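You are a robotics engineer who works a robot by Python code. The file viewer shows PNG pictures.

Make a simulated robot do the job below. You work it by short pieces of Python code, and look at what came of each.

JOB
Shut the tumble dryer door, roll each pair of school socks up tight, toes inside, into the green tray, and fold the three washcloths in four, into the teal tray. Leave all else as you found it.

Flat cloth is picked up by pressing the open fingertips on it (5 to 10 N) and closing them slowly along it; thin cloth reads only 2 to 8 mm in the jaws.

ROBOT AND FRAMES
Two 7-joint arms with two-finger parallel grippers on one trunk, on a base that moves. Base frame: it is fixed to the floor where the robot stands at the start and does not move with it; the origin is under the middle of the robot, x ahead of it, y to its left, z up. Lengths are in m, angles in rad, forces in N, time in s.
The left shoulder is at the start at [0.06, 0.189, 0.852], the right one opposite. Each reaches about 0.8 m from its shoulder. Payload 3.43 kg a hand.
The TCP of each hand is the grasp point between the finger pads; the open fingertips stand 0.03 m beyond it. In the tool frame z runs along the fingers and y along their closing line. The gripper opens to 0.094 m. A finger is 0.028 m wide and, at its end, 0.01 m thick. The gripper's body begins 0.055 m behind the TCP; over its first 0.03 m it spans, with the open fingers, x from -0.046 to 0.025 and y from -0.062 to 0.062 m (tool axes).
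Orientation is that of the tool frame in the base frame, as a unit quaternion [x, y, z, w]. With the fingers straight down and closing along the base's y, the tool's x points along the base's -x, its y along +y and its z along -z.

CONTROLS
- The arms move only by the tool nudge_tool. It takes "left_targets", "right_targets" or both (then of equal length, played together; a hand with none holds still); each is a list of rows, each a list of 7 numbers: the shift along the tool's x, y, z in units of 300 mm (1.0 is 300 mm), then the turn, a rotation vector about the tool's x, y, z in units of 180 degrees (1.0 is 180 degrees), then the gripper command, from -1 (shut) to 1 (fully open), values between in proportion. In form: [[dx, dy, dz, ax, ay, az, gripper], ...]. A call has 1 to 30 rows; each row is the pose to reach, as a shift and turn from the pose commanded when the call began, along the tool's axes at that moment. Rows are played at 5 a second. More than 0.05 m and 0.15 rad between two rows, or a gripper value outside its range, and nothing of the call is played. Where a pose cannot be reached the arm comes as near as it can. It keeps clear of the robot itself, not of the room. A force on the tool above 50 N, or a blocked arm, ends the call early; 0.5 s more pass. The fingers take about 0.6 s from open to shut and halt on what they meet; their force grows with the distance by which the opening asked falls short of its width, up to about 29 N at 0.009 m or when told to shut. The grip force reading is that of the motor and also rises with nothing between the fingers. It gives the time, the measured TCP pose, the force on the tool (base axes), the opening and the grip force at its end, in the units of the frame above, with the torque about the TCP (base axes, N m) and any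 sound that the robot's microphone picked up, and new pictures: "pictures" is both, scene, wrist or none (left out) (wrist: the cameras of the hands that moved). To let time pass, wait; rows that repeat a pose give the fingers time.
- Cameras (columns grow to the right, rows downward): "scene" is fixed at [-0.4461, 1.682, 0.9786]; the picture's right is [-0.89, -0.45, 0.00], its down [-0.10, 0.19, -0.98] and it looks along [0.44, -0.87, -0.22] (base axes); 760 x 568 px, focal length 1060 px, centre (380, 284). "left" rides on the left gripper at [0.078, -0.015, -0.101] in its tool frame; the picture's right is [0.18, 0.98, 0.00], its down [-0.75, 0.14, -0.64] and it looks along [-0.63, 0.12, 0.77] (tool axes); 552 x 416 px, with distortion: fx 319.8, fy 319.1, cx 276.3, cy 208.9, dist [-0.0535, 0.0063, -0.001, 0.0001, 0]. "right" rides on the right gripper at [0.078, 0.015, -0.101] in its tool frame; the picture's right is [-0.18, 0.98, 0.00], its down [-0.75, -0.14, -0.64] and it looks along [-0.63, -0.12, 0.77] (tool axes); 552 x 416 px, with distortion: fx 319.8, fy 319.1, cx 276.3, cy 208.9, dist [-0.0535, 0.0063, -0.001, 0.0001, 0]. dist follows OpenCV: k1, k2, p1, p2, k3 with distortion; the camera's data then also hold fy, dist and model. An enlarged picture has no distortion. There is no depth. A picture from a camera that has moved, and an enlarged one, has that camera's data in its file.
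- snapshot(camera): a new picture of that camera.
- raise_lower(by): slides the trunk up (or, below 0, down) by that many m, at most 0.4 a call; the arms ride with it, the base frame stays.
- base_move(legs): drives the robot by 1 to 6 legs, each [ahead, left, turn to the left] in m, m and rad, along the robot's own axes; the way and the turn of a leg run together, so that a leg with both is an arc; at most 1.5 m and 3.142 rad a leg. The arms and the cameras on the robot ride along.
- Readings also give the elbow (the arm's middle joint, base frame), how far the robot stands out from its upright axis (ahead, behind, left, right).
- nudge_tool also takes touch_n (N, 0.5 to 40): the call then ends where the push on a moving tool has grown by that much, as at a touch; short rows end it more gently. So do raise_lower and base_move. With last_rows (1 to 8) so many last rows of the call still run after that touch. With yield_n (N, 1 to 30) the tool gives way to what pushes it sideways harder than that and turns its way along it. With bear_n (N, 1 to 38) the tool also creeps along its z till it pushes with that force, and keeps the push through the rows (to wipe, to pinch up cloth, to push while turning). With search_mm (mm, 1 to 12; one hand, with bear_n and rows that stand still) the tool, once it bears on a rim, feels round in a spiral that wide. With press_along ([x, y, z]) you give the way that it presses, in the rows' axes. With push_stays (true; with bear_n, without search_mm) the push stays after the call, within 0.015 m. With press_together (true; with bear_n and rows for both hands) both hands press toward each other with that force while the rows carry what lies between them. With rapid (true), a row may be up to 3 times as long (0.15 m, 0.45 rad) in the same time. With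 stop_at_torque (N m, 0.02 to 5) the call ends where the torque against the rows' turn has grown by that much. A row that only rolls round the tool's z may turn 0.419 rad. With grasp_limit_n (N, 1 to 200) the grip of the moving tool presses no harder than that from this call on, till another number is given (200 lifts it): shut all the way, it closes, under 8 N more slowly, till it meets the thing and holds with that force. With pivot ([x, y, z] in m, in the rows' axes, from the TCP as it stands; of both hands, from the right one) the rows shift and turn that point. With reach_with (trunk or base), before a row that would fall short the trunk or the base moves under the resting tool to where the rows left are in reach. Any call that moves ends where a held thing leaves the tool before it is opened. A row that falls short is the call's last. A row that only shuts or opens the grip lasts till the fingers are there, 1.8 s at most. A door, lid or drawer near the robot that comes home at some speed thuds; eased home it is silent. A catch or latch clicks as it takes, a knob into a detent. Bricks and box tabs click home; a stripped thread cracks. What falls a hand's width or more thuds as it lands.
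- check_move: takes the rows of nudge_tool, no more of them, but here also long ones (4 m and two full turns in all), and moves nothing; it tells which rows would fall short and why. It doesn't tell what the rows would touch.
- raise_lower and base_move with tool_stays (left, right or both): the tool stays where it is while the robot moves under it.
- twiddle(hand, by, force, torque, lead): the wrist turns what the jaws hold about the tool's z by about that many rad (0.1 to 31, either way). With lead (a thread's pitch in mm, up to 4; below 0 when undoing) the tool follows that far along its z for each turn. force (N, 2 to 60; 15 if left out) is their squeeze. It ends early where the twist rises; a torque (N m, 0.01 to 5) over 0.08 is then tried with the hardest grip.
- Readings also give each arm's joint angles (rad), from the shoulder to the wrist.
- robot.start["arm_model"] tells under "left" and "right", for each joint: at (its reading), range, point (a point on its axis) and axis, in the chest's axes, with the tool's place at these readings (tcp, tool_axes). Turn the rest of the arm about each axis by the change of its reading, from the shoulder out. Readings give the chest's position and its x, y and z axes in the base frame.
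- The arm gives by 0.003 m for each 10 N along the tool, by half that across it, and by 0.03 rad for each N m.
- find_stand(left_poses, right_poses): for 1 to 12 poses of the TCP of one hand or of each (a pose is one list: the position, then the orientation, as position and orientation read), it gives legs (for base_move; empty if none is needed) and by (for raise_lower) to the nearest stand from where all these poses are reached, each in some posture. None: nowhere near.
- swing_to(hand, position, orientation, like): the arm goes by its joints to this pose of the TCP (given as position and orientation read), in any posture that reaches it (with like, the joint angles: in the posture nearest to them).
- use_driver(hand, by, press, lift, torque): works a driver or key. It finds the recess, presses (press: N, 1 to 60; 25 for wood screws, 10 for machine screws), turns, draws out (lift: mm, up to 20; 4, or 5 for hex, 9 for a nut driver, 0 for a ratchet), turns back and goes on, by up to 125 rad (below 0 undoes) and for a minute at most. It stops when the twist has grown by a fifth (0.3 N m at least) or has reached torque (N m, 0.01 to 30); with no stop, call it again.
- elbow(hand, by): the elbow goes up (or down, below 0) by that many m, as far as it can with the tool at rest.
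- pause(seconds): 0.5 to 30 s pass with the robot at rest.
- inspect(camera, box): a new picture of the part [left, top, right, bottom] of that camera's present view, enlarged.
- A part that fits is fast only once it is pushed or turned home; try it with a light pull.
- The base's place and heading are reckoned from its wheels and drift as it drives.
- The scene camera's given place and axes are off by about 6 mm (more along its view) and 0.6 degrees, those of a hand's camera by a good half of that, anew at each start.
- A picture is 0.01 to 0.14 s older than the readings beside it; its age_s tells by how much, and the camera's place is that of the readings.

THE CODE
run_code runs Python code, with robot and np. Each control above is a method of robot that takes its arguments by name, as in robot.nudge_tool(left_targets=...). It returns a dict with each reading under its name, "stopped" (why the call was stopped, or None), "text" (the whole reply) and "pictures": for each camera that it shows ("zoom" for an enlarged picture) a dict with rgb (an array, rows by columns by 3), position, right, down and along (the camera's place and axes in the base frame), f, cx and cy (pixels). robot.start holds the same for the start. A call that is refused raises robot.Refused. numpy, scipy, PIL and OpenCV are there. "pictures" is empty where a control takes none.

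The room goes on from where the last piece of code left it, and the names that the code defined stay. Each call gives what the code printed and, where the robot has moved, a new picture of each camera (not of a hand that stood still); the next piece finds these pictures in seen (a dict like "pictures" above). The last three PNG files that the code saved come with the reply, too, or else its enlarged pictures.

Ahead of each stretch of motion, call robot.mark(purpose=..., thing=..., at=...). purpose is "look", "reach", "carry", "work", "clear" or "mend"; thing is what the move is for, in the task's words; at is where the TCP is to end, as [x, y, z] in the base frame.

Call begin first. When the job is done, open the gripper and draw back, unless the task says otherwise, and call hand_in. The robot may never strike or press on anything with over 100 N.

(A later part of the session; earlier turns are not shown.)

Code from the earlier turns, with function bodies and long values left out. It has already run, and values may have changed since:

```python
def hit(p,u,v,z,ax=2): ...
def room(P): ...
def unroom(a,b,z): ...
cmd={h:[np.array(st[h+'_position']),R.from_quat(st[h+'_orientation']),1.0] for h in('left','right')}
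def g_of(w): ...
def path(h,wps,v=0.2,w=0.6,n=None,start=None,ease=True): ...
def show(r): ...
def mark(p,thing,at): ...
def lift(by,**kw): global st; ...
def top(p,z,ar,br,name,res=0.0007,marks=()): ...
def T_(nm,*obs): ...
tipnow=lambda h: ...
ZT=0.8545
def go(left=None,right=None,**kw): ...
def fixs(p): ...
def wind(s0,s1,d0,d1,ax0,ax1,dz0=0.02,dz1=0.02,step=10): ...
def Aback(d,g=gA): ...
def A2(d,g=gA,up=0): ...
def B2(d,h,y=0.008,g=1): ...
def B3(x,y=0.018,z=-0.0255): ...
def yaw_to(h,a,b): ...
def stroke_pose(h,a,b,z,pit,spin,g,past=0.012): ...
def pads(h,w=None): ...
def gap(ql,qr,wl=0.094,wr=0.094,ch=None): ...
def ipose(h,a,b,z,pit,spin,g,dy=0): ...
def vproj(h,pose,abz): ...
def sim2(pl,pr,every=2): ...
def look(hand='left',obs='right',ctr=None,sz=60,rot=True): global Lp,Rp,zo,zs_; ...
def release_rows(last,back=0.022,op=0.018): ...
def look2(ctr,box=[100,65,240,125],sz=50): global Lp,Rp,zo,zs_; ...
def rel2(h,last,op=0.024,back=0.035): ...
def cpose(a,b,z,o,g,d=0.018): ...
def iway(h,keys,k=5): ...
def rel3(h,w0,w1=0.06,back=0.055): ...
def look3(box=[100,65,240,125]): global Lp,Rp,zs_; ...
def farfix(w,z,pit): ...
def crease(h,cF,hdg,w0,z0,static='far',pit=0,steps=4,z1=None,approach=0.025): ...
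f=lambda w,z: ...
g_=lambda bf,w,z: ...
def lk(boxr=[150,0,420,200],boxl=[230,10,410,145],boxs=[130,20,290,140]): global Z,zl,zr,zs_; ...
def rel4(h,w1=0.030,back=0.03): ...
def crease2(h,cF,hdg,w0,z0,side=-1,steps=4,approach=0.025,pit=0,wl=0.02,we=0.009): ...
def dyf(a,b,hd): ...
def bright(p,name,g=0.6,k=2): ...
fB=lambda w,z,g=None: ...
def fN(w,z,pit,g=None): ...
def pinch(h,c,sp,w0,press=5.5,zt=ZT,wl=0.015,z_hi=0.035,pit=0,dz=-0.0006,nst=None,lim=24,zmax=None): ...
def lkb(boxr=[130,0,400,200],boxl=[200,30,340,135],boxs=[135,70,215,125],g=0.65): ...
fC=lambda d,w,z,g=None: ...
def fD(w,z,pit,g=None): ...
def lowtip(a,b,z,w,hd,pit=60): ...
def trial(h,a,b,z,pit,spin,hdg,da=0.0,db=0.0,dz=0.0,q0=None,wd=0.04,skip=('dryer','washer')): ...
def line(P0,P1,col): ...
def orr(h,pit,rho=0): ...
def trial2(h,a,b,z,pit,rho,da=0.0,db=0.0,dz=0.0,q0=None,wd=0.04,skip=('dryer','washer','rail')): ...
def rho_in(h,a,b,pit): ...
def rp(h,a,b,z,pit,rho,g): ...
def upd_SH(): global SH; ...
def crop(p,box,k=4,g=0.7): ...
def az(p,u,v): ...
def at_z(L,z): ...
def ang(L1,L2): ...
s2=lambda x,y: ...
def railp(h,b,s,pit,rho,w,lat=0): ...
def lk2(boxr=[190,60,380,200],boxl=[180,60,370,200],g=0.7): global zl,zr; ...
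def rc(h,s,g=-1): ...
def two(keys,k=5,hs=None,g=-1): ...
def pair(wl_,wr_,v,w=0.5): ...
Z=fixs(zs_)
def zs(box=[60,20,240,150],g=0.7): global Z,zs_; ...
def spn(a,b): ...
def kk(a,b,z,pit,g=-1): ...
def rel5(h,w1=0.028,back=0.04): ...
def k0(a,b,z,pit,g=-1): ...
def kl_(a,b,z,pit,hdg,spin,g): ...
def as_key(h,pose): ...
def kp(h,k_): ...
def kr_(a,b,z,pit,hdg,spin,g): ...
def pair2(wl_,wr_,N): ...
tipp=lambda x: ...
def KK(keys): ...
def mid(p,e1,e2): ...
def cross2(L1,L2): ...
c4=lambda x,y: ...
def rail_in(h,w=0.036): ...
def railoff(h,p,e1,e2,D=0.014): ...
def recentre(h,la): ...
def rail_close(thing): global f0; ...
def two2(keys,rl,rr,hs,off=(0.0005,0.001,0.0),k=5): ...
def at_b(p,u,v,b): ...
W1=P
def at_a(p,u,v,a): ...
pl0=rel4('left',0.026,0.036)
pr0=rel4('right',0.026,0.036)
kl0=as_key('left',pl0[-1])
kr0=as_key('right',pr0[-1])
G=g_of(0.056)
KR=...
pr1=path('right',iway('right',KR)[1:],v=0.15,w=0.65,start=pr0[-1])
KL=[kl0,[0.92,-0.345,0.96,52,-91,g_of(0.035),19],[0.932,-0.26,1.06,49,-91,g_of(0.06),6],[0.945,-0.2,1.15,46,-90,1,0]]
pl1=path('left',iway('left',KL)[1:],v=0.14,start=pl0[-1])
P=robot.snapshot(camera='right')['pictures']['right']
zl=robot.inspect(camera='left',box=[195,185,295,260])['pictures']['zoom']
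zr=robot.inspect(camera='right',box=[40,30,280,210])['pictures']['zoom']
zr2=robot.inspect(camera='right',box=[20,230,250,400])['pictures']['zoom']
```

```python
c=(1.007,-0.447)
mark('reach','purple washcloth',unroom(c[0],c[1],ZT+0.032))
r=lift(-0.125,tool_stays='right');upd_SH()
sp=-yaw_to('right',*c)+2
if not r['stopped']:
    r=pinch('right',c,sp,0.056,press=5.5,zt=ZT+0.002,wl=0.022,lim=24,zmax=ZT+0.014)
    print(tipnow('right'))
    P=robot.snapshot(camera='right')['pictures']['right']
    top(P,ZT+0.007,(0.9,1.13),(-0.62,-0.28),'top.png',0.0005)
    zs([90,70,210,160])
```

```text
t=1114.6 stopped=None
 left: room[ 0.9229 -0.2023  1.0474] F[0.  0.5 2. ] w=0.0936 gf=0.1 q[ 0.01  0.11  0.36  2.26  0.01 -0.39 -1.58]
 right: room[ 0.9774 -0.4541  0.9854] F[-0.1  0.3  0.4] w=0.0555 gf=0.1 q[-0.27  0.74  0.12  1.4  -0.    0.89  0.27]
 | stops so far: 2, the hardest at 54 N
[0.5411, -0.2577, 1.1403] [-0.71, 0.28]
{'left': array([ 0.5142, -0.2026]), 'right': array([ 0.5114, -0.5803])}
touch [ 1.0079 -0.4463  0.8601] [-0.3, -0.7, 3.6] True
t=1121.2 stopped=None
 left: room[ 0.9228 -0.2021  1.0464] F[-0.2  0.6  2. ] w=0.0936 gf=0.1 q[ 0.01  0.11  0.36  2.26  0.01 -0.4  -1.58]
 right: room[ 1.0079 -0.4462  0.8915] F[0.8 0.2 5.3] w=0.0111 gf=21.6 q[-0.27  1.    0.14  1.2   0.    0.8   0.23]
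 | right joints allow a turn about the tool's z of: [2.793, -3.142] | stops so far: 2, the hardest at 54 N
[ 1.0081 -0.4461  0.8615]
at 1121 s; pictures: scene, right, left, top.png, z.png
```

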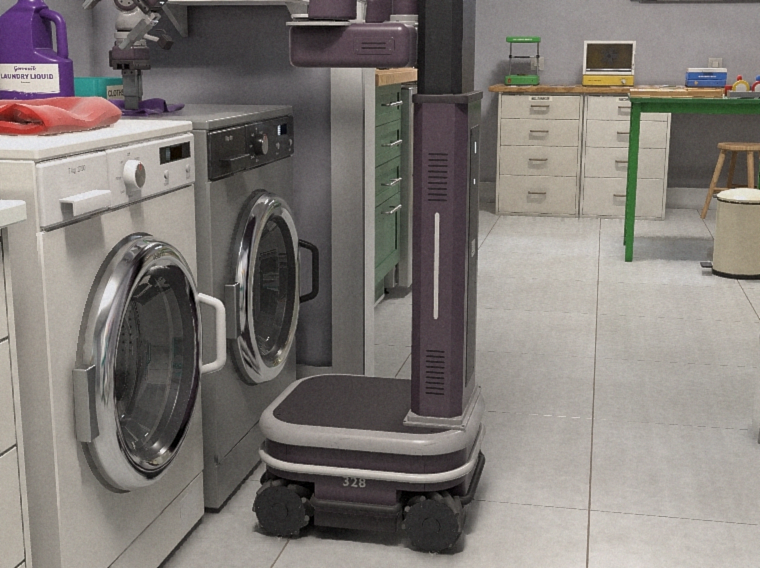

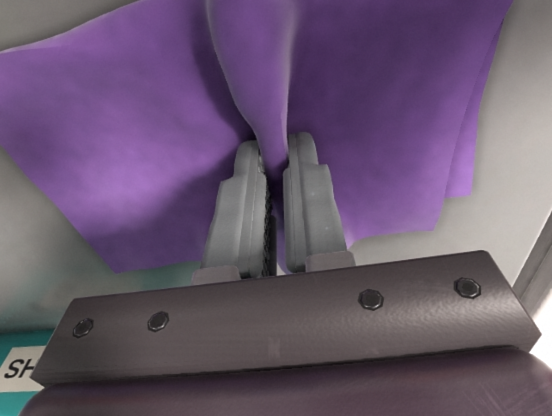

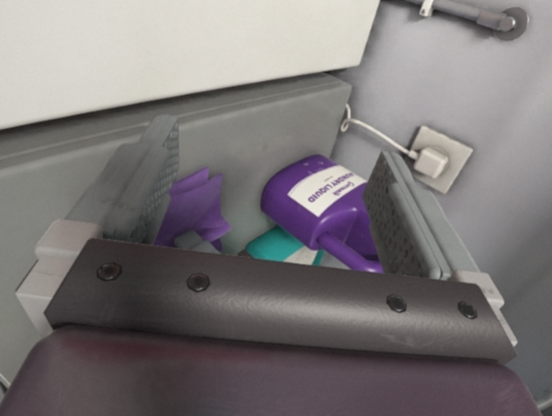

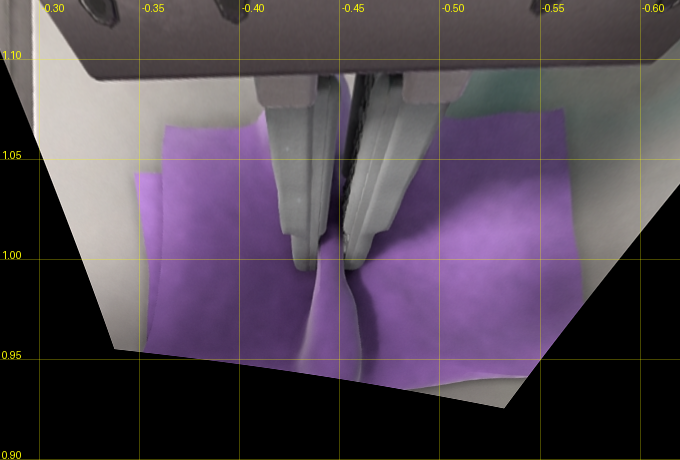

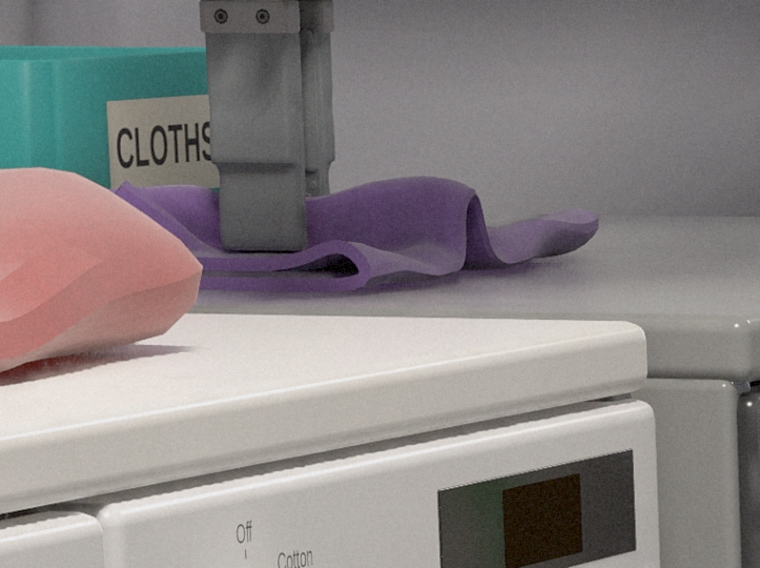

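```python
def k2(a,b,z,pit):
    k_=k0(a,b,z,pit);k_[4]+=2;return k_
K=[as_key('right',cmd['right']),k2(c[0],c[1],0.90,0),k2(c[0],c[1],0.95,1.5),k2(c[0]-0.002,c[1],1.004,6.5)]
pr=path('right',iway('right',K)[1:],v=0.08)
mark('work','purple washcloth',pr[-1][0])
r=go(right=pr)
zs([70,20,230,140])
```

```text
t=1123.8 stopped=None
 left: room[ 0.9229 -0.2022  1.0464] F[-0.1  0.5  2. ] w=0.0936 gf=0.1 q[ 0.01  0.11  0.36  2.26  0.01 -0.4  -1.58]
 right: room[ 1.0013 -0.4478  1.0331] F[-0.3  0.4  0.2] w=0.0111 gf=20.3 q[-0.27  0.68  0.1   1.36  0.    0.9   0.23]
 | right joints allow a turn about the tool's z of: [2.793, -3.142] | stops so far: 2, the hardest at 54 N
at 1125 s; pictures: scene, right, z.png
```

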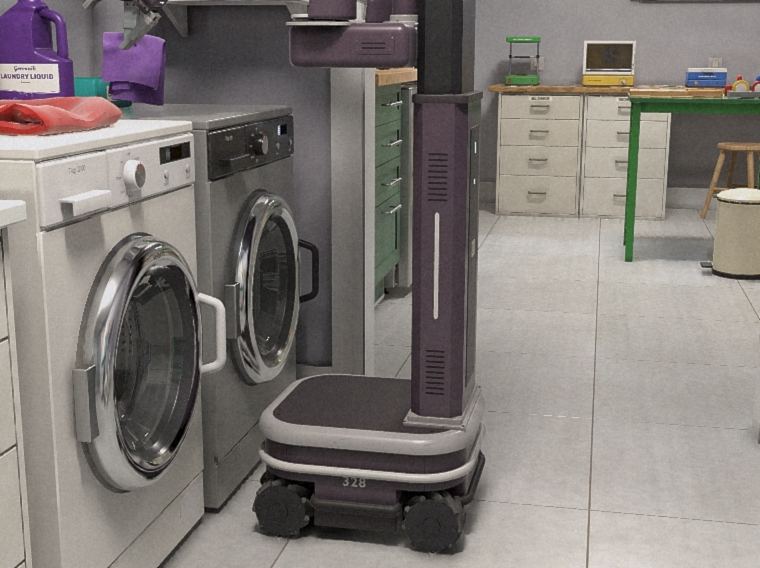

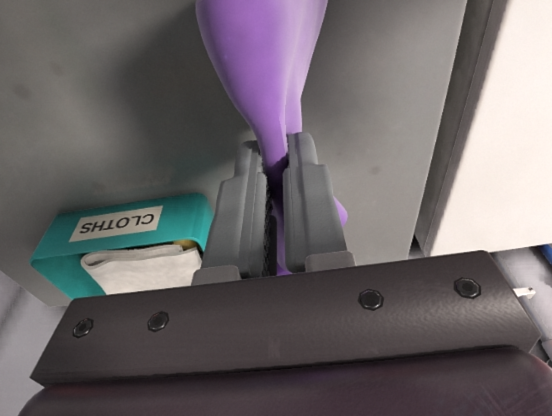

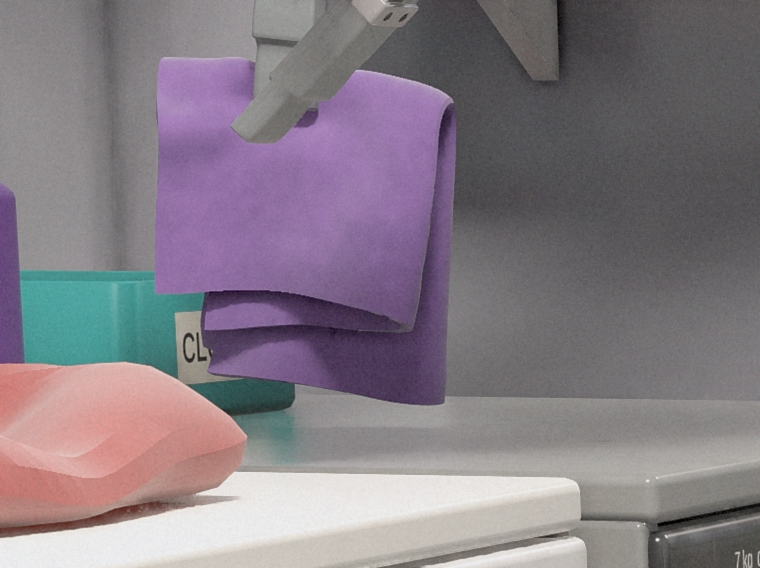

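```python
print(at_b(Z,443,405,-0.47))
W4=robot.inspect(camera='right',box=[20,180,230,330])['pictures']['zoom']
K=[k2(c[0]-0.002,c[1],1.004,6.5),[1.0,-0.49,1.01,11,9,-1,0],[1.01,-0.555,1.013,17,46,-1,0],[1.03,-0.603,1.012,24,76,-1,0],kk(1.06,-0.626,1.008,32)]
pr=path('right',iway('right',K)[1:],v=0.11,w=0.5)
sim2(None,pr,6)
mark('carry','purple washcloth',pr[-1][0])
r=go(right=pr)
zs([70,20,230,140])
bright(W4,'w4.png',0.8,2)
W5=robot.snapshot(camera='right')['pictures']['right'];top(W5,0.925,(1.1,1.35),(-0.76,-0.5),'top.png',0.0005)
```

```text
[ 0.9457 -0.47    0.8718]
0 [ 0.01  0.11  0.36  2.26  0.01 -0.4  -1.58] 0 [-0.26  0.65  0.11  1.39  0.    0.86  0.16] 0.0 (0.159, 'body', 'body') {} {}
6 [ 0.01  0.11  0.36  2.26  0.01 -0.4  -1.58] 0 [-0.13  0.52  0.16  1.55 -0.    0.67 -0.43] 0.0 (0.209, 'body', 'body') {} {}
12 [ 0.01  0.11  0.36  2.26  0.01 -0.4  -1.58] 0 [ 0.02  0.47  0.21  1.62 -0.    0.46 -1.2 ] 0.0 (0.258, 'up1', 'up1') {} {}
18 [ 0.01  0.11  0.36  2.26  0.01 -0.4  -1.58] 0 [ 0.08  0.5   0.24  1.61 -0.    0.23 -1.65] 0.0 (0.258, 'up1', 'up1') {} {'shelf': (0.028, 'cam')}
t=1129.8 stopped=None
 left: room[ 0.9231 -0.2027  1.0464] F[-0.1  0.6  2.2] w=0.0936 gf=0.0 q[ 0.01  0.11  0.36  2.26  0.01 -0.4  -1.58]
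 right: room[ 1.0437 -0.6249  1.0324] F[-1.3  0.3 -0.5] w=0.0102 gf=18.4 q[ 0.08  0.48  0.27  1.6  -0.    0.24 -1.65]
 | right joints allow a turn about the tool's z of: [4.712, -1.222] | stops so far: 2, the hardest at 54 N
at 1132 s; pictures: scene, right, z.png, w4.png, top.png
```

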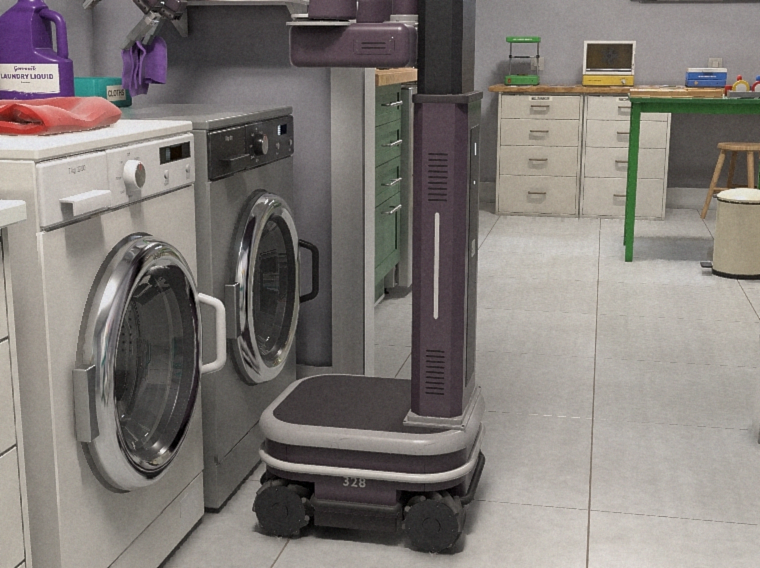

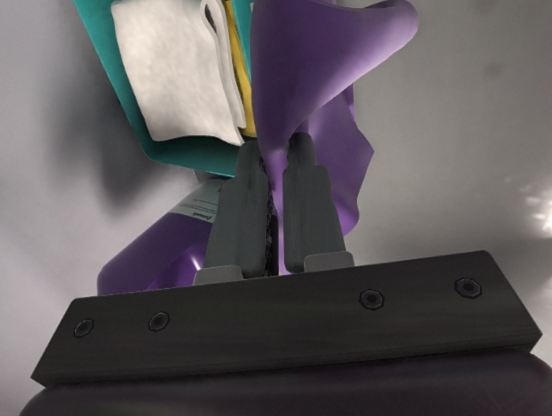

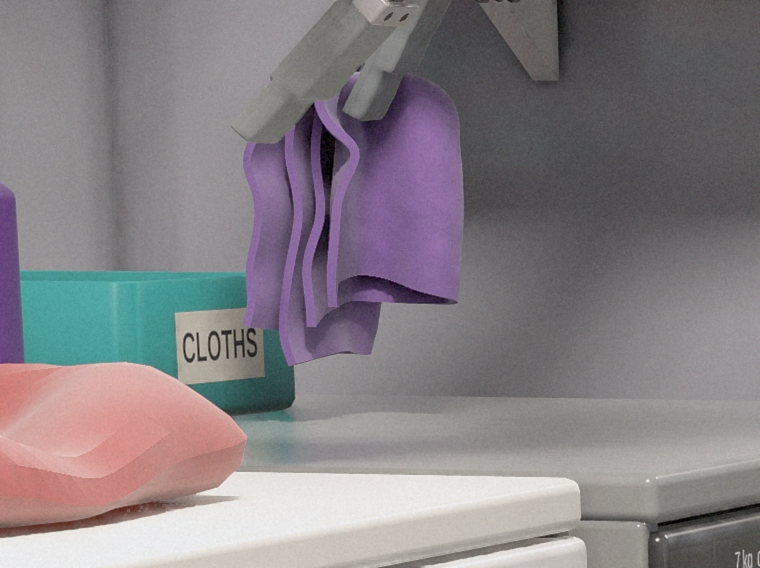

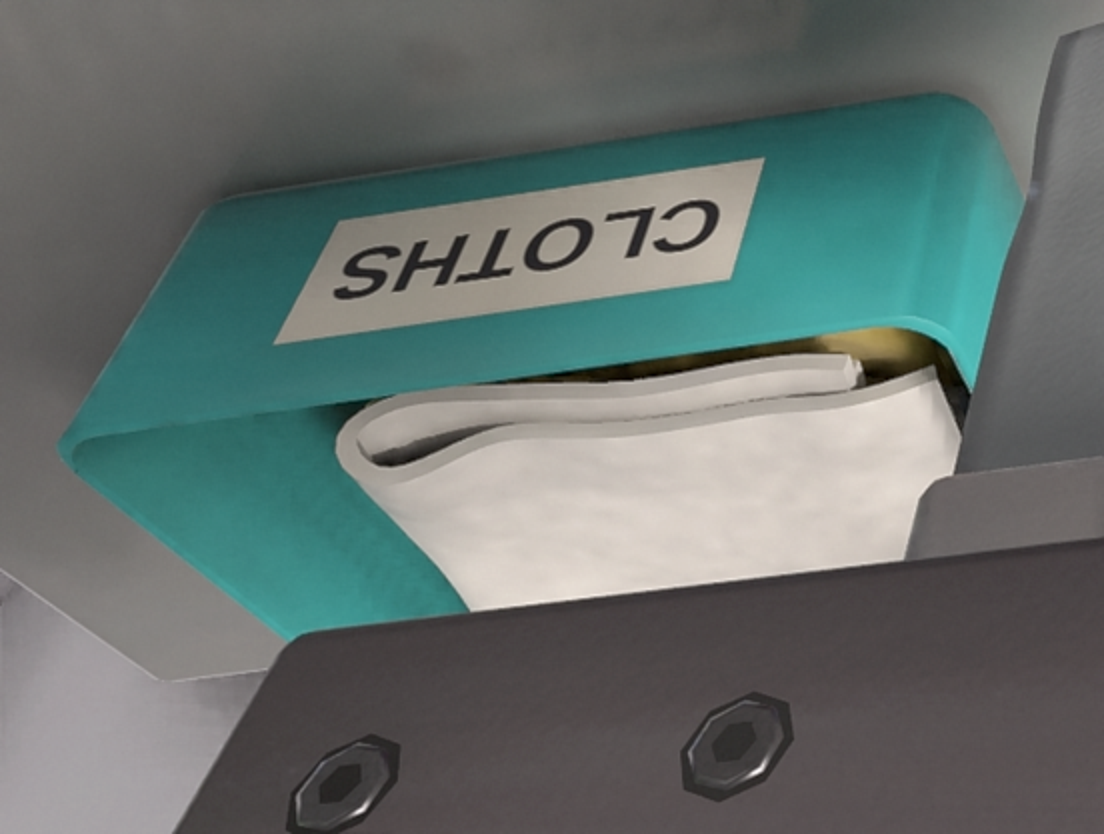

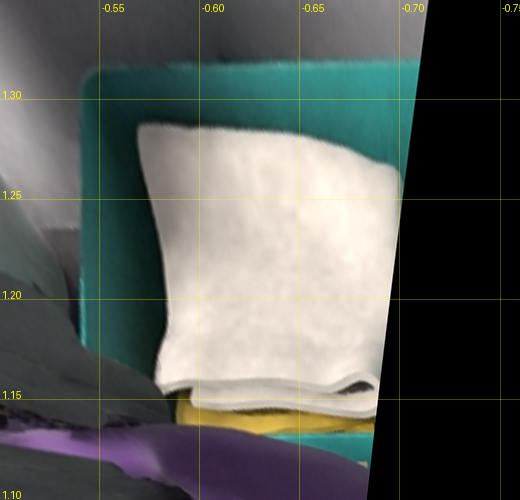

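```python
z5=robot.inspect(camera='right',box=[90,0,290,150])['pictures']['zoom'];bright(z5,'z5.png',0.8,2)
print(room(W5['position']))
T_('white far-left',(W5,154,140),(W1,252,181))
T_('white near-left top corner',(W5,245,147),(W4,*s2(933,366)))
T_('white far-right',(W5,112,3),(W1,228,16))
T_('near-left inner corner',(W1,376,196),(W4,*s2(856,358)))
T_('near right loop',(W1,385,16),(W4,*s2(337,445)))
```

```text
[ 0.9769 -0.6985  1.1135]
white far-left [ 1.2962 -0.564   0.9158] [0.0019 0.0019]
white near-left top corner [ 1.1813 -0.5584  0.8999] [0.0031 0.0031]
white far-right [ 1.2972 -0.7003  0.9007] [0.0006 0.0006]
near-left inner corner [ 1.18   -0.5777  0.8943] [0.0044 0.0044]
near right loop [ 1.171  -0.6931  0.9067] [0.0055 0.0055]
at 1132 s; pictures: z5.png
```

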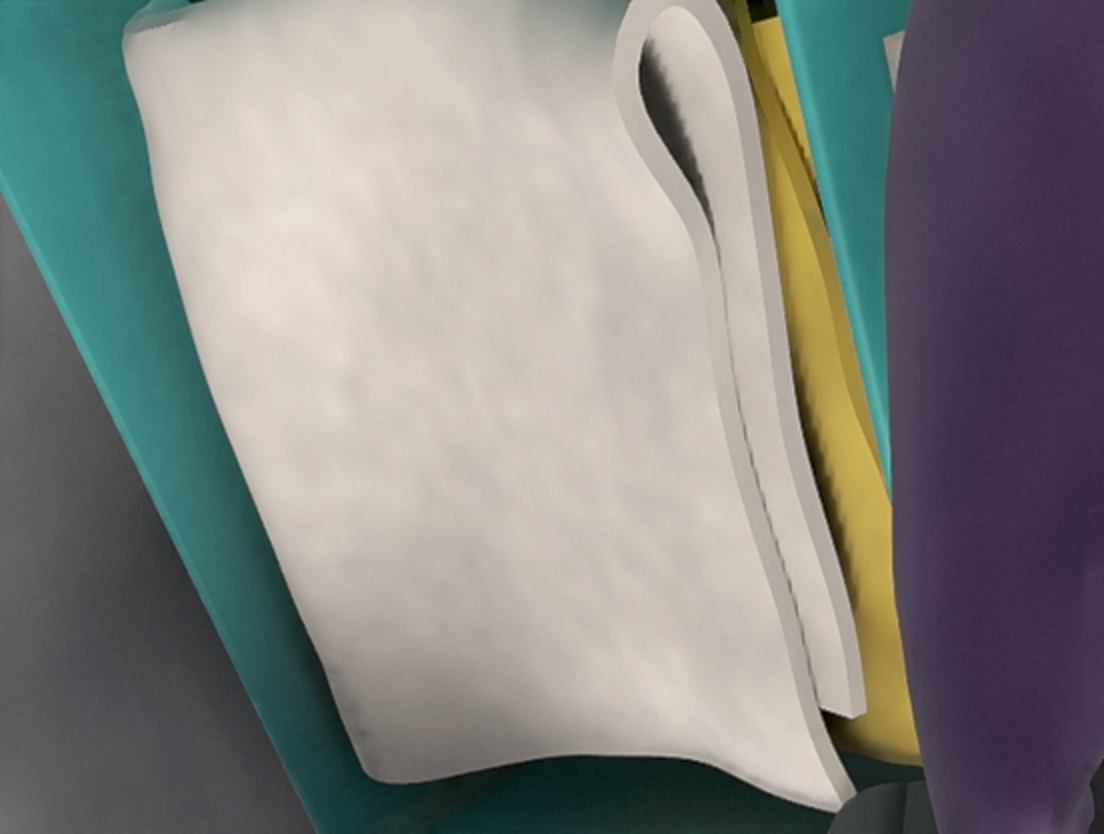

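```python
K=[kk(1.06,-0.626,1.008,32),kk(1.09,-0.628,0.990,37),kk(1.13,-0.629,0.977,41),kk(1.168,-0.63,0.969,44),kk(1.20,-0.63,0.961,46),kk(1.228,-0.63,0.953,47),kk(1.251,-0.63,0.946,47.5),kk(1.267,-0.63,0.941,48)]
pr=path('right',iway('right',K)[1:],v=0.07,w=0.4)
print(len(pr));sim2(None,pr,3)
mark('carry','purple washcloth',pr[-1][0])
r=go(right=pr)
print(tipnow('right'))
zs([50,40,170,130])
P=robot.snapshot(camera='right')['pictures']['right']
bright(P,'zr.png',0.7,2)
```

```text
18
0 [ 0.01  0.11  0.36  2.26  0.01 -0.4  -1.58] 0 [ 0.07  0.51  0.27  1.58 -0.    0.19 -1.65] 0.0 (0.258, 'up1', 'up1') {} {'shelf': (0.028, 'cam')}
3 [ 0.01  0.11  0.36  2.26  0.01 -0.4  -1.58] 0 [ 0.07  0.58  0.29  1.52 -0.01  0.1  -1.65] 0.0 (0.258, 'up1', 'up1') {} {'shelf': (0.027, 'cam')}
6 [ 0.01  0.11  0.36  2.26  0.01 -0.4  -1.58] 0 [ 0.07  0.71  0.27  1.4  -0.01  0.06 -1.64] 0.0 (0.258, 'up1', 'up1') {} {'shelf': (0.032, 'cam')}
9 [ 0.01  0.11  0.36  2.26  0.01 -0.4  -1.58] 0 [ 0.07  0.87  0.22  1.21 -0.01  0.07 -1.63] 0.0 (0.258, 'up1', 'up1') {} {'shelf': (0.041, 'cam'), 'teal': (0.01, 'fing')}
12 [ 0.01  0.11  0.36  2.26  0.01 -0.4  -1.58] 0 [ 0.06  1.05  0.14  1.   -0.01  0.13 -1.63] 0.0 (0.258, 'up1', 'up1') {} {'teal': (-0.006, 'fing')}
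15 [ 0.01  0.11  0.36  2.26  0.01 -0.4  -1.58] 0 [ 0.06  1.25  0.04  0.78 -0.    0.25 -1.63] 0.0 (0.258, 'up1', 'up1') {} {'teal': (-0.014, 'fing')}
17 [ 0.01  0.11  0.36  2.26  0.01 -0.4  -1.58] 0 [ 0.06  1.4  -0.04  0.6  -0.    0.35 -1.63] 0.0 (0.258, 'up1', 'up1') {} {'teal': (-0.014, 'fing')}
t=1135.7 stopped=None
 left: room[ 0.9229 -0.2027  1.0465] F[-0.1  0.5  2.2] w=0.0936 gf=0.0 q[ 0.01  0.11  0.36  2.26  0.01 -0.4  -1.58]
 right: room[ 1.2456 -0.6288  0.9602] F[-1.9  0.1 -0.5] w=0.009 gf=28.7 q[ 0.06  1.38 -0.03  0.61  0.    0.34 -1.64]
 | right joints allow a turn about the tool's z of: [4.538, -1.396] | stops so far: 2, the hardest at 54 N
[ 1.2677 -0.6302  0.94  ]
at 1136 s; pictures: scene, right, z.png, zr.png
```

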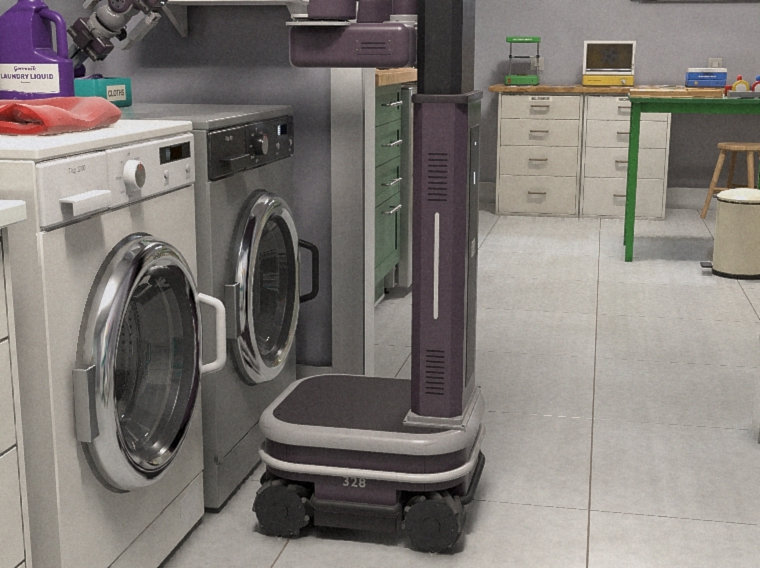

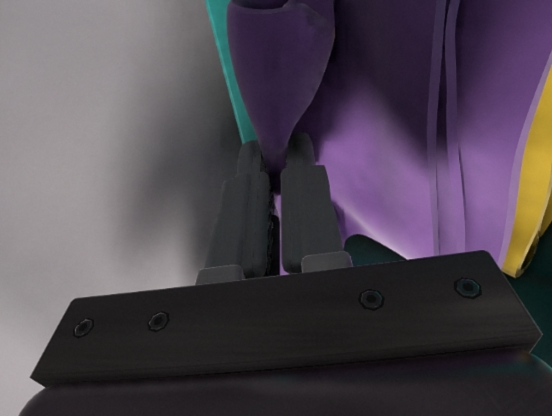

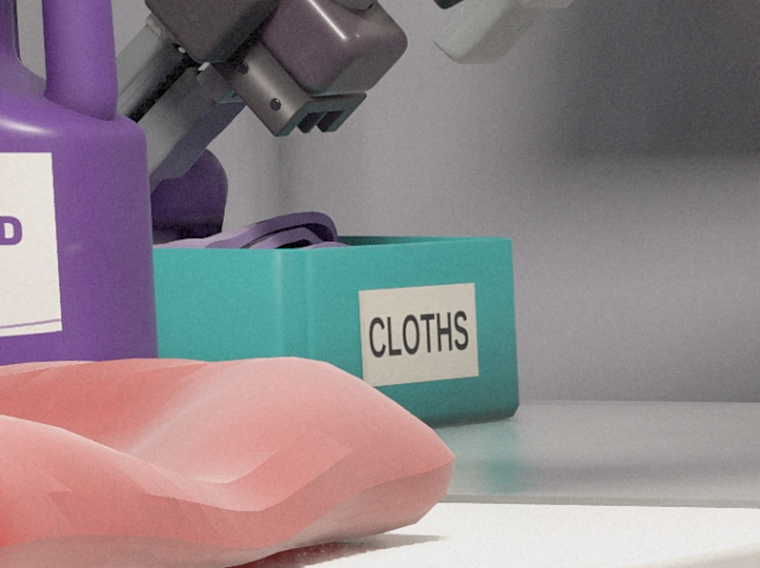

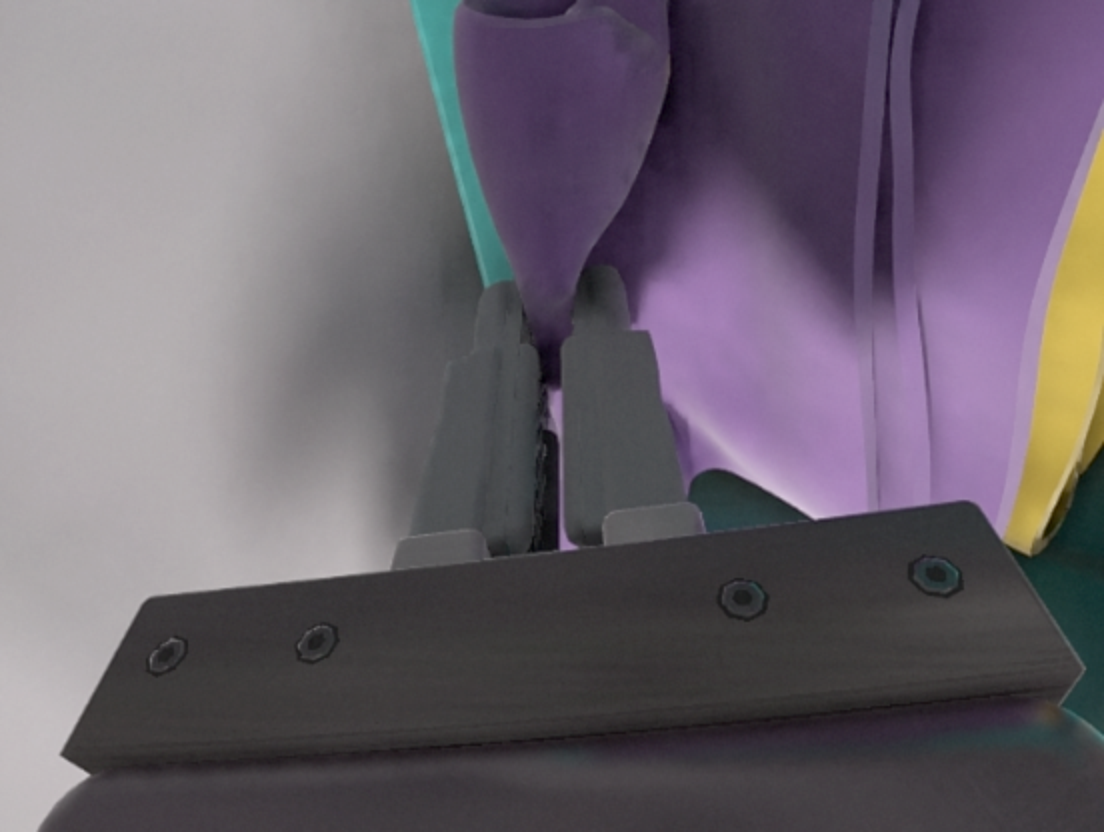

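```python
for nm,u,v,z in[('Ltop left',872,505,0.917),('Lbot left',930,500,0.913),('Rbot left',1012,520,0.907),('Ltop right',882,5,0.93),('Lbot right',910,5,0.926),('Rbot right',1098,105,0.908),('Ltop corner?',815,518,0.917)]:
    print(nm,np.round(room(hit(P,*s2(u,v),z)),4))
top(P,0.912,(1.1,1.35),(-0.76,-0.5),'top.png',0.0005)
zl=robot.inspect(camera='left',box=[230,200,350,290])['pictures']['zoom'];bright(zl,'zl.png',0.8,2)
```

```text
Ltop left [ 1.1961 -0.593   0.917 ]
Lbot left [ 1.1864 -0.5975  0.913 ]
Rbot left [ 1.1725 -0.5957  0.907 ]
Ltop right [ 1.2009 -0.6885  0.93  ]
Lbot right [ 1.1992 -0.6878  0.926 ]
Rbot right [ 1.1797 -0.6728  0.908 ]
Ltop corner? [ 1.2085 -0.5807  0.917 ]
at 1136 s; pictures: top.png, zl.png
```

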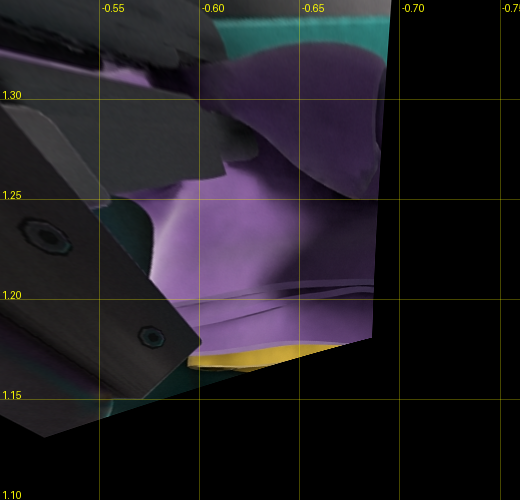

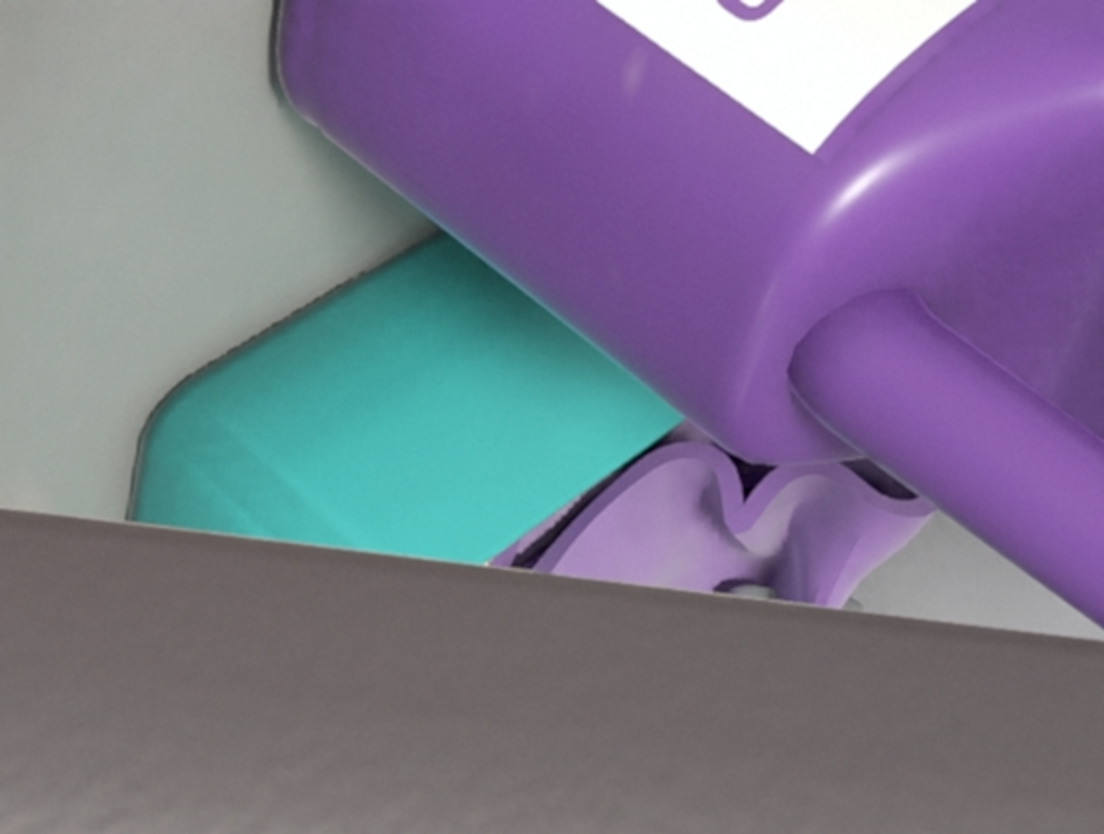

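```python
pr,w_=rel5('right');G=w_[-1][2]
pr+=path('right',w_+[kp('right',kk(1.208,-0.636,0.984,47,G)),kp('right',kk(1.18,-0.638,0.995,46,g_of(0.045)))],v=0.06,start=pr[-1])
sim2(None,pr,3)
mark('clear','purple washcloth',pr[-1][0])
r=go(right=pr,grasp_limit_n=200)
P=robot.snapshot(camera='right')['pictures']['right'];U1=P
bright(P,'zr.png',0.7,2)
top(P,0.922,(1.1,1.35),(-0.76,-0.5),'top.png',0.0005)
zs([50,40,170,130])
```

```text
0 [ 0.01  0.11  0.36  2.26  0.01 -0.4  -1.58] 0 [ 0.06  1.41 -0.05  0.57 -0.    0.37 -1.63] 0.0 (0.258, 'up1', 'up1') {} {'teal': (-0.014, 'fing')}
3 [ 0.01  0.11  0.36  2.26  0.01 -0.4  -1.58] 0 [ 0.06  1.45 -0.08  0.53 -0.01  0.41 -1.63] 0.0 (0.258, 'up1', 'up1') {} {'teal': (-0.014, 'fing')}
6 [ 0.01  0.11  0.36  2.26  0.01 -0.4  -1.58] 0 [ 0.06  1.23  0.03  0.76 -0.01  0.28 -1.63] 0.0 (0.258, 'up1', 'up1') {} {'shelf': (0.047, 'cam'), 'teal': (0.002, 'fing')}
9 [ 0.01  0.11  0.36  2.26  0.01 -0.4  -1.58] 0 [ 0.06  1.03  0.12  0.98 -0.02  0.18 -1.63] 0.0 (0.258, 'up1', 'up1') {} {'shelf': (0.034, 'cam'), 'teal': (0.019, 'fing')}
12 [ 0.01  0.11  0.36  2.26  0.01 -0.4  -1.58] 0 [ 0.07  0.88  0.19  1.15 -0.01  0.11 -1.64] 0.0 (0.258, 'up1', 'up1') {} {'shelf': (0.024, 'cam'), 'teal': (0.028, 'fing')}
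14 [ 0.01  0.11  0.36  2.26  0.01 -0.4  -1.58] 0 [ 0.08  0.81  0.22  1.22 -0.01  0.09 -1.64] 0.0 (0.258, 'up1', 'up1') {} {'shelf': (0.021, 'cam'), 'teal': (0.035, 'fing')}
t=1139.2 stopped=None
 left: room[ 0.9226 -0.2025  1.0464] F[-0.1  0.6  2.2] w=0.0936 gf=0.0 q[ 0.01  0.11  0.36  2.26  0.01 -0.4  -1.58]
 right: room[ 1.1582 -0.6366  1.0149] F[-2.   0.3 -0.2] w=0.0456 gf=0.0 q[ 0.08  0.8   0.23  1.23  0.04  0.07 -1.7 ]
 | right joints allow a turn about the tool's z of: [4.887, -1.396] | stops so far: 2, the hardest at 54 N
at 1139 s; pictures: scene, right, zr.png, top.png, z.png
```

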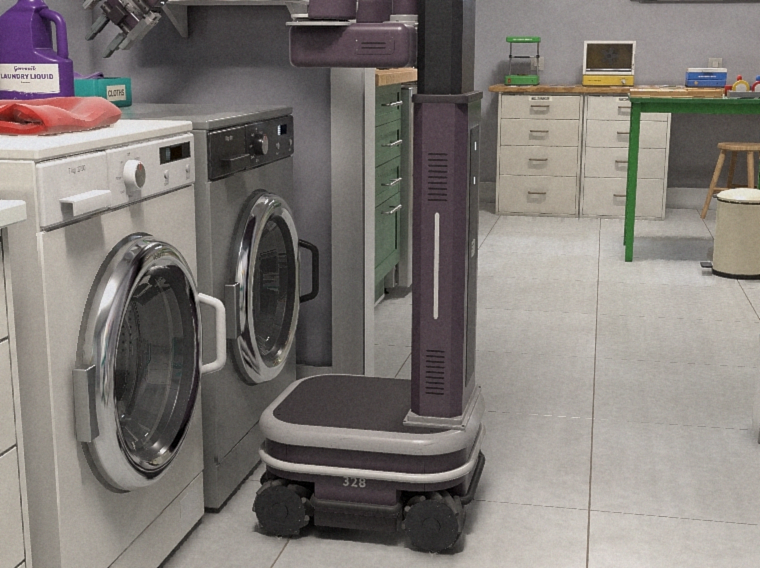

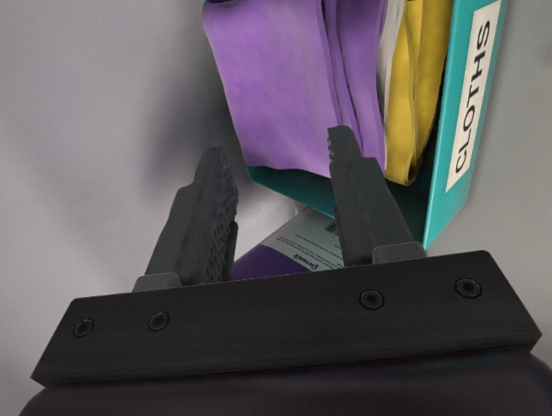

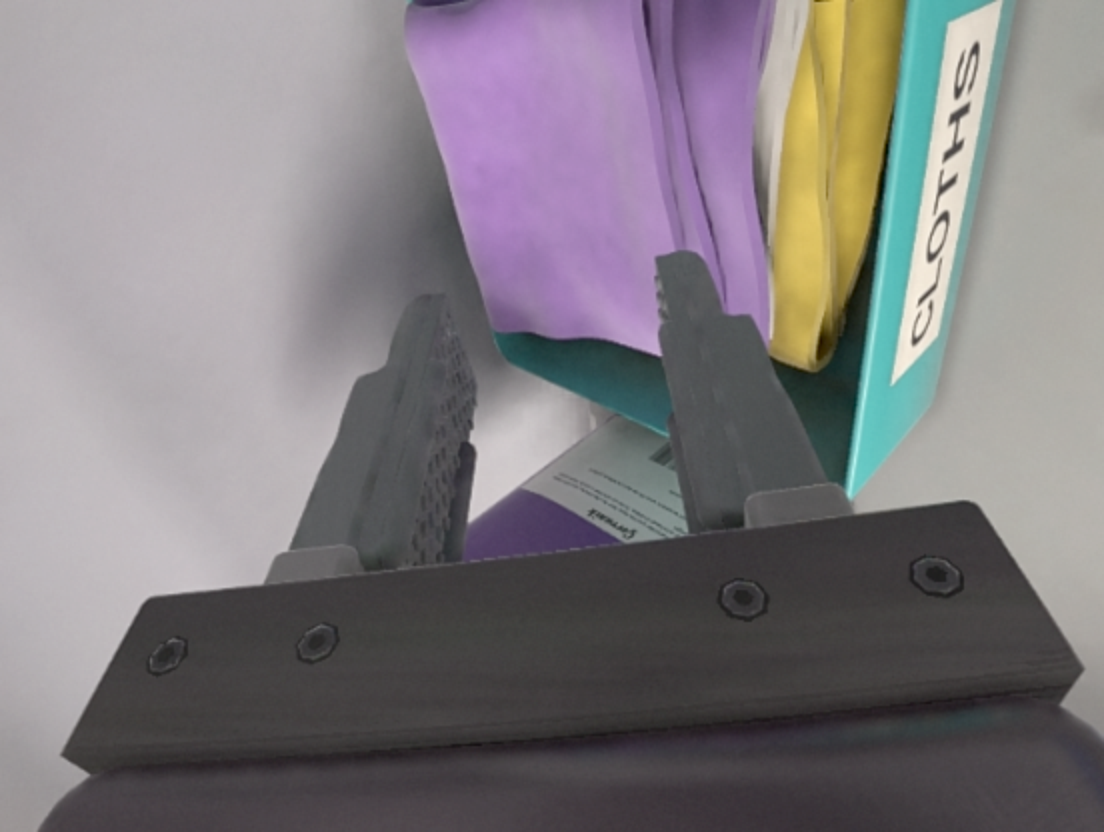

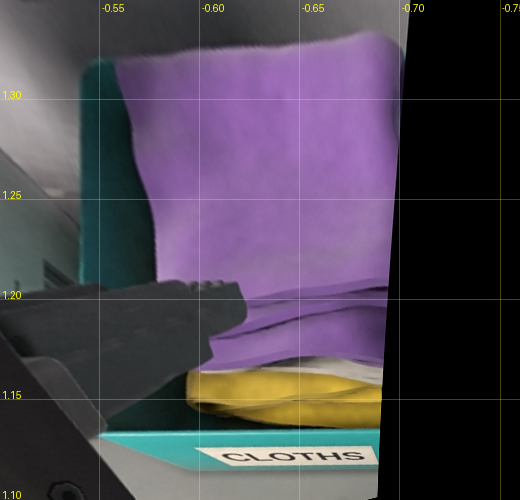

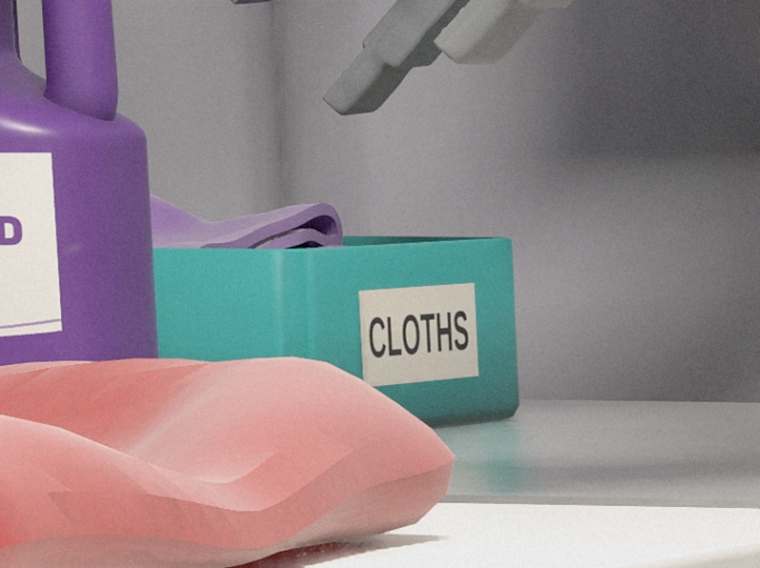

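```python
zr=robot.inspect(camera='right',box=[185,0,465,210])['pictures']['zoom'];bright(zr,'zr.png',0.8,2);U1z=zr
zl=robot.inspect(camera='left',box=[230,200,350,290])['pictures']['zoom'];bright(zl,'zl.png',0.8,2);U1l=zl
zs([55,55,135,115],0.6)
print(room(zr['position']),room(zl['position']))
```

```text
[ 1.0728 -0.7073  1.0787] [ 0.8398 -0.1259  1.1075]
at 1139 s; pictures: zr.png, zl.png, z.png
```

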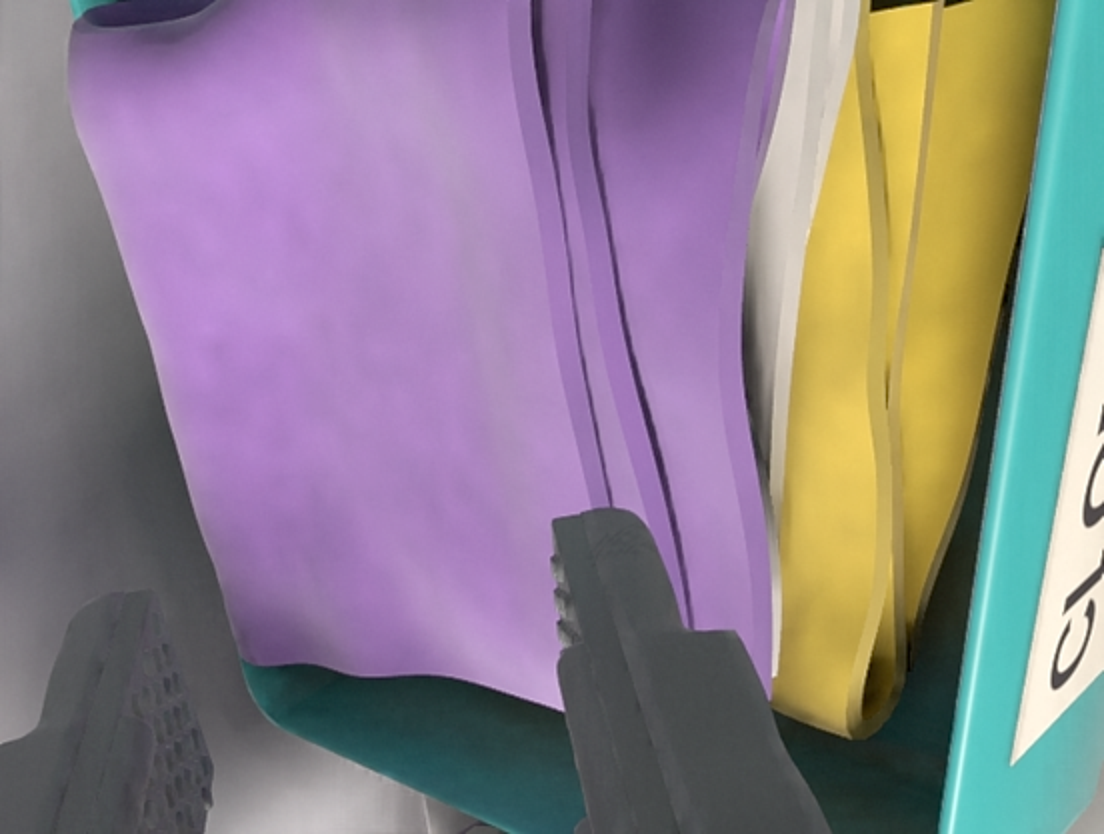

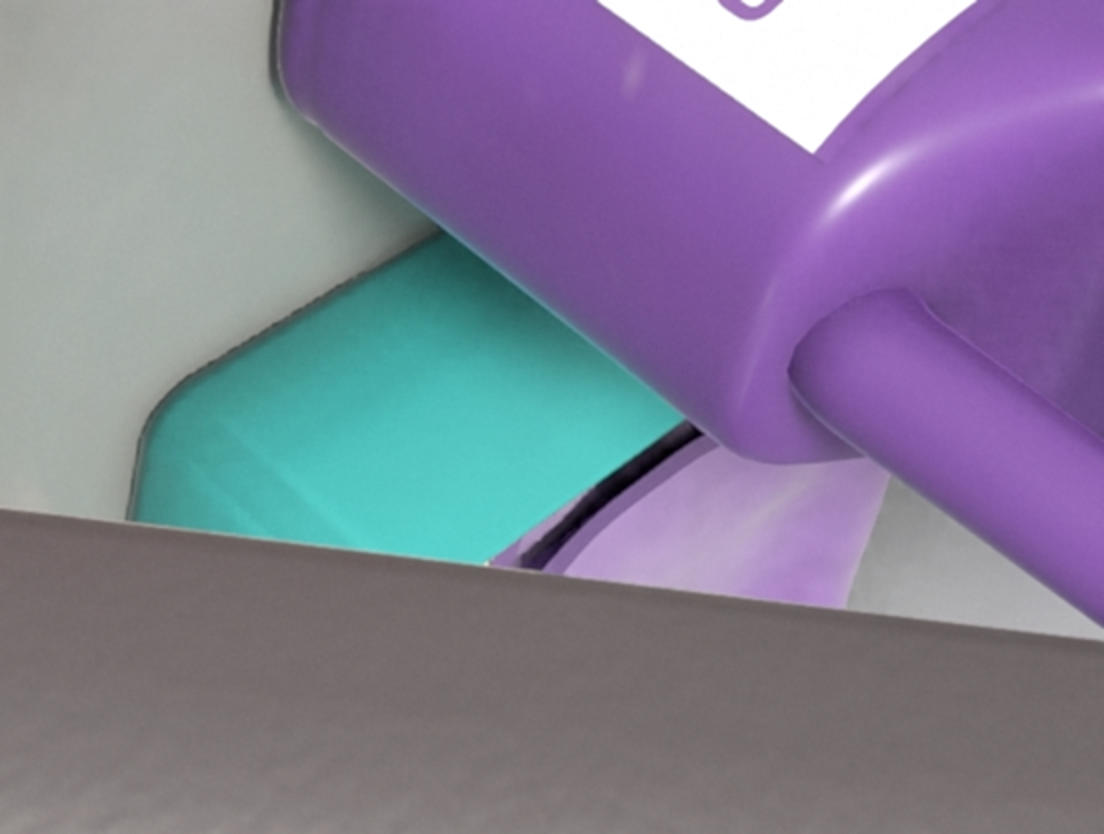

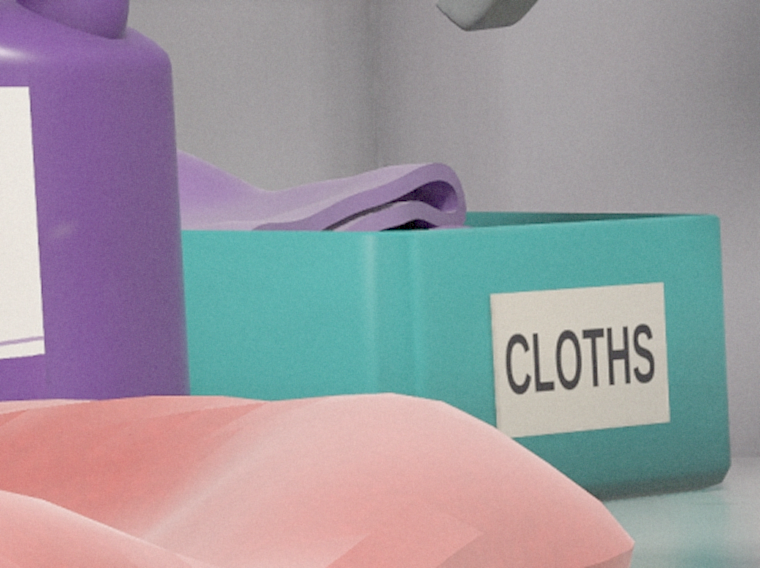

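```python
K=[as_key('right',cmd['right']),kk(1.125,-0.624,1.012,42,g_of(0.06)),kk(1.05,-0.61,1.035,38,g_of(0.08)),kk(0.985,-0.60,1.05,35,1)]
pr=path('right',iway('right',K)[1:],v=0.14)
sim2(None,pr,2)
mark('clear','purple washcloth',pr[-1][0])
r=go(right=pr)
U2=robot.snapshot(camera='right')['pictures']['right']
top(U2,0.922,(1.1,1.35),(-0.76,-0.5),'top.png',0.0005)
```

```text
0 [ 0.01  0.11  0.36  2.26  0.01 -0.4  -1.58] 0 [ 0.07  0.75  0.24  1.28 -0.01  0.09 -1.64] 0.0 (0.258, 'up1', 'up1') {} {'shelf': (0.023, 'cam'), 'teal': (0.045, 'fing')}
2 [ 0.01  0.11  0.36  2.26  0.01 -0.4  -1.58] 0 [ 0.06  0.6   0.28  1.44 -0.02  0.09 -1.62] 0.0 (0.258, 'up1', 'up1') {} {'shelf': (0.031, 'cam')}
4 [ 0.01  0.11  0.36  2.26  0.01 -0.4  -1.58] 0 [ 0.05  0.42  0.32  1.63 -0.02  0.1  -1.61] 0.0 (0.258, 'up1', 'up1') {} {'shelf': (0.04, 'cam')}
6 [ 0.01  0.11  0.36  2.26  0.01 -0.4  -1.58] 0 [ 0.04  0.26  0.34  1.79 -0.02  0.11 -1.6 ] 0.0 (0.258, 'up1', 'up1') {} {'shelf': (0.047, 'cam')}
8 [ 0.01  0.11  0.36  2.26  0.01 -0.4  -1.58] 0 [ 0.03  0.16  0.35  1.9  -0.02  0.13 -1.59] 0.0 (0.258, 'up1', 'up1') {} {}
t=1141.5 stopped=None
 left: room[ 0.9228 -0.2023  1.0462] F[-0.1  0.5  2.1] w=0.0936 gf=0.1 q[ 0.01  0.11  0.36  2.26  0.01 -0.39 -1.58]
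 right: room[ 0.9684 -0.6003  1.0734] F[-1.6  0.2 -0.4] w=0.0939 gf=0.1 q[ 0.04  0.15  0.36  1.9   0.02  0.12 -1.63]
 | right joints allow a turn about the tool's z of: [4.712, -1.396] | stops so far: 2, the hardest at 54 N
at 1141 s; pictures: scene, right, top.png
```

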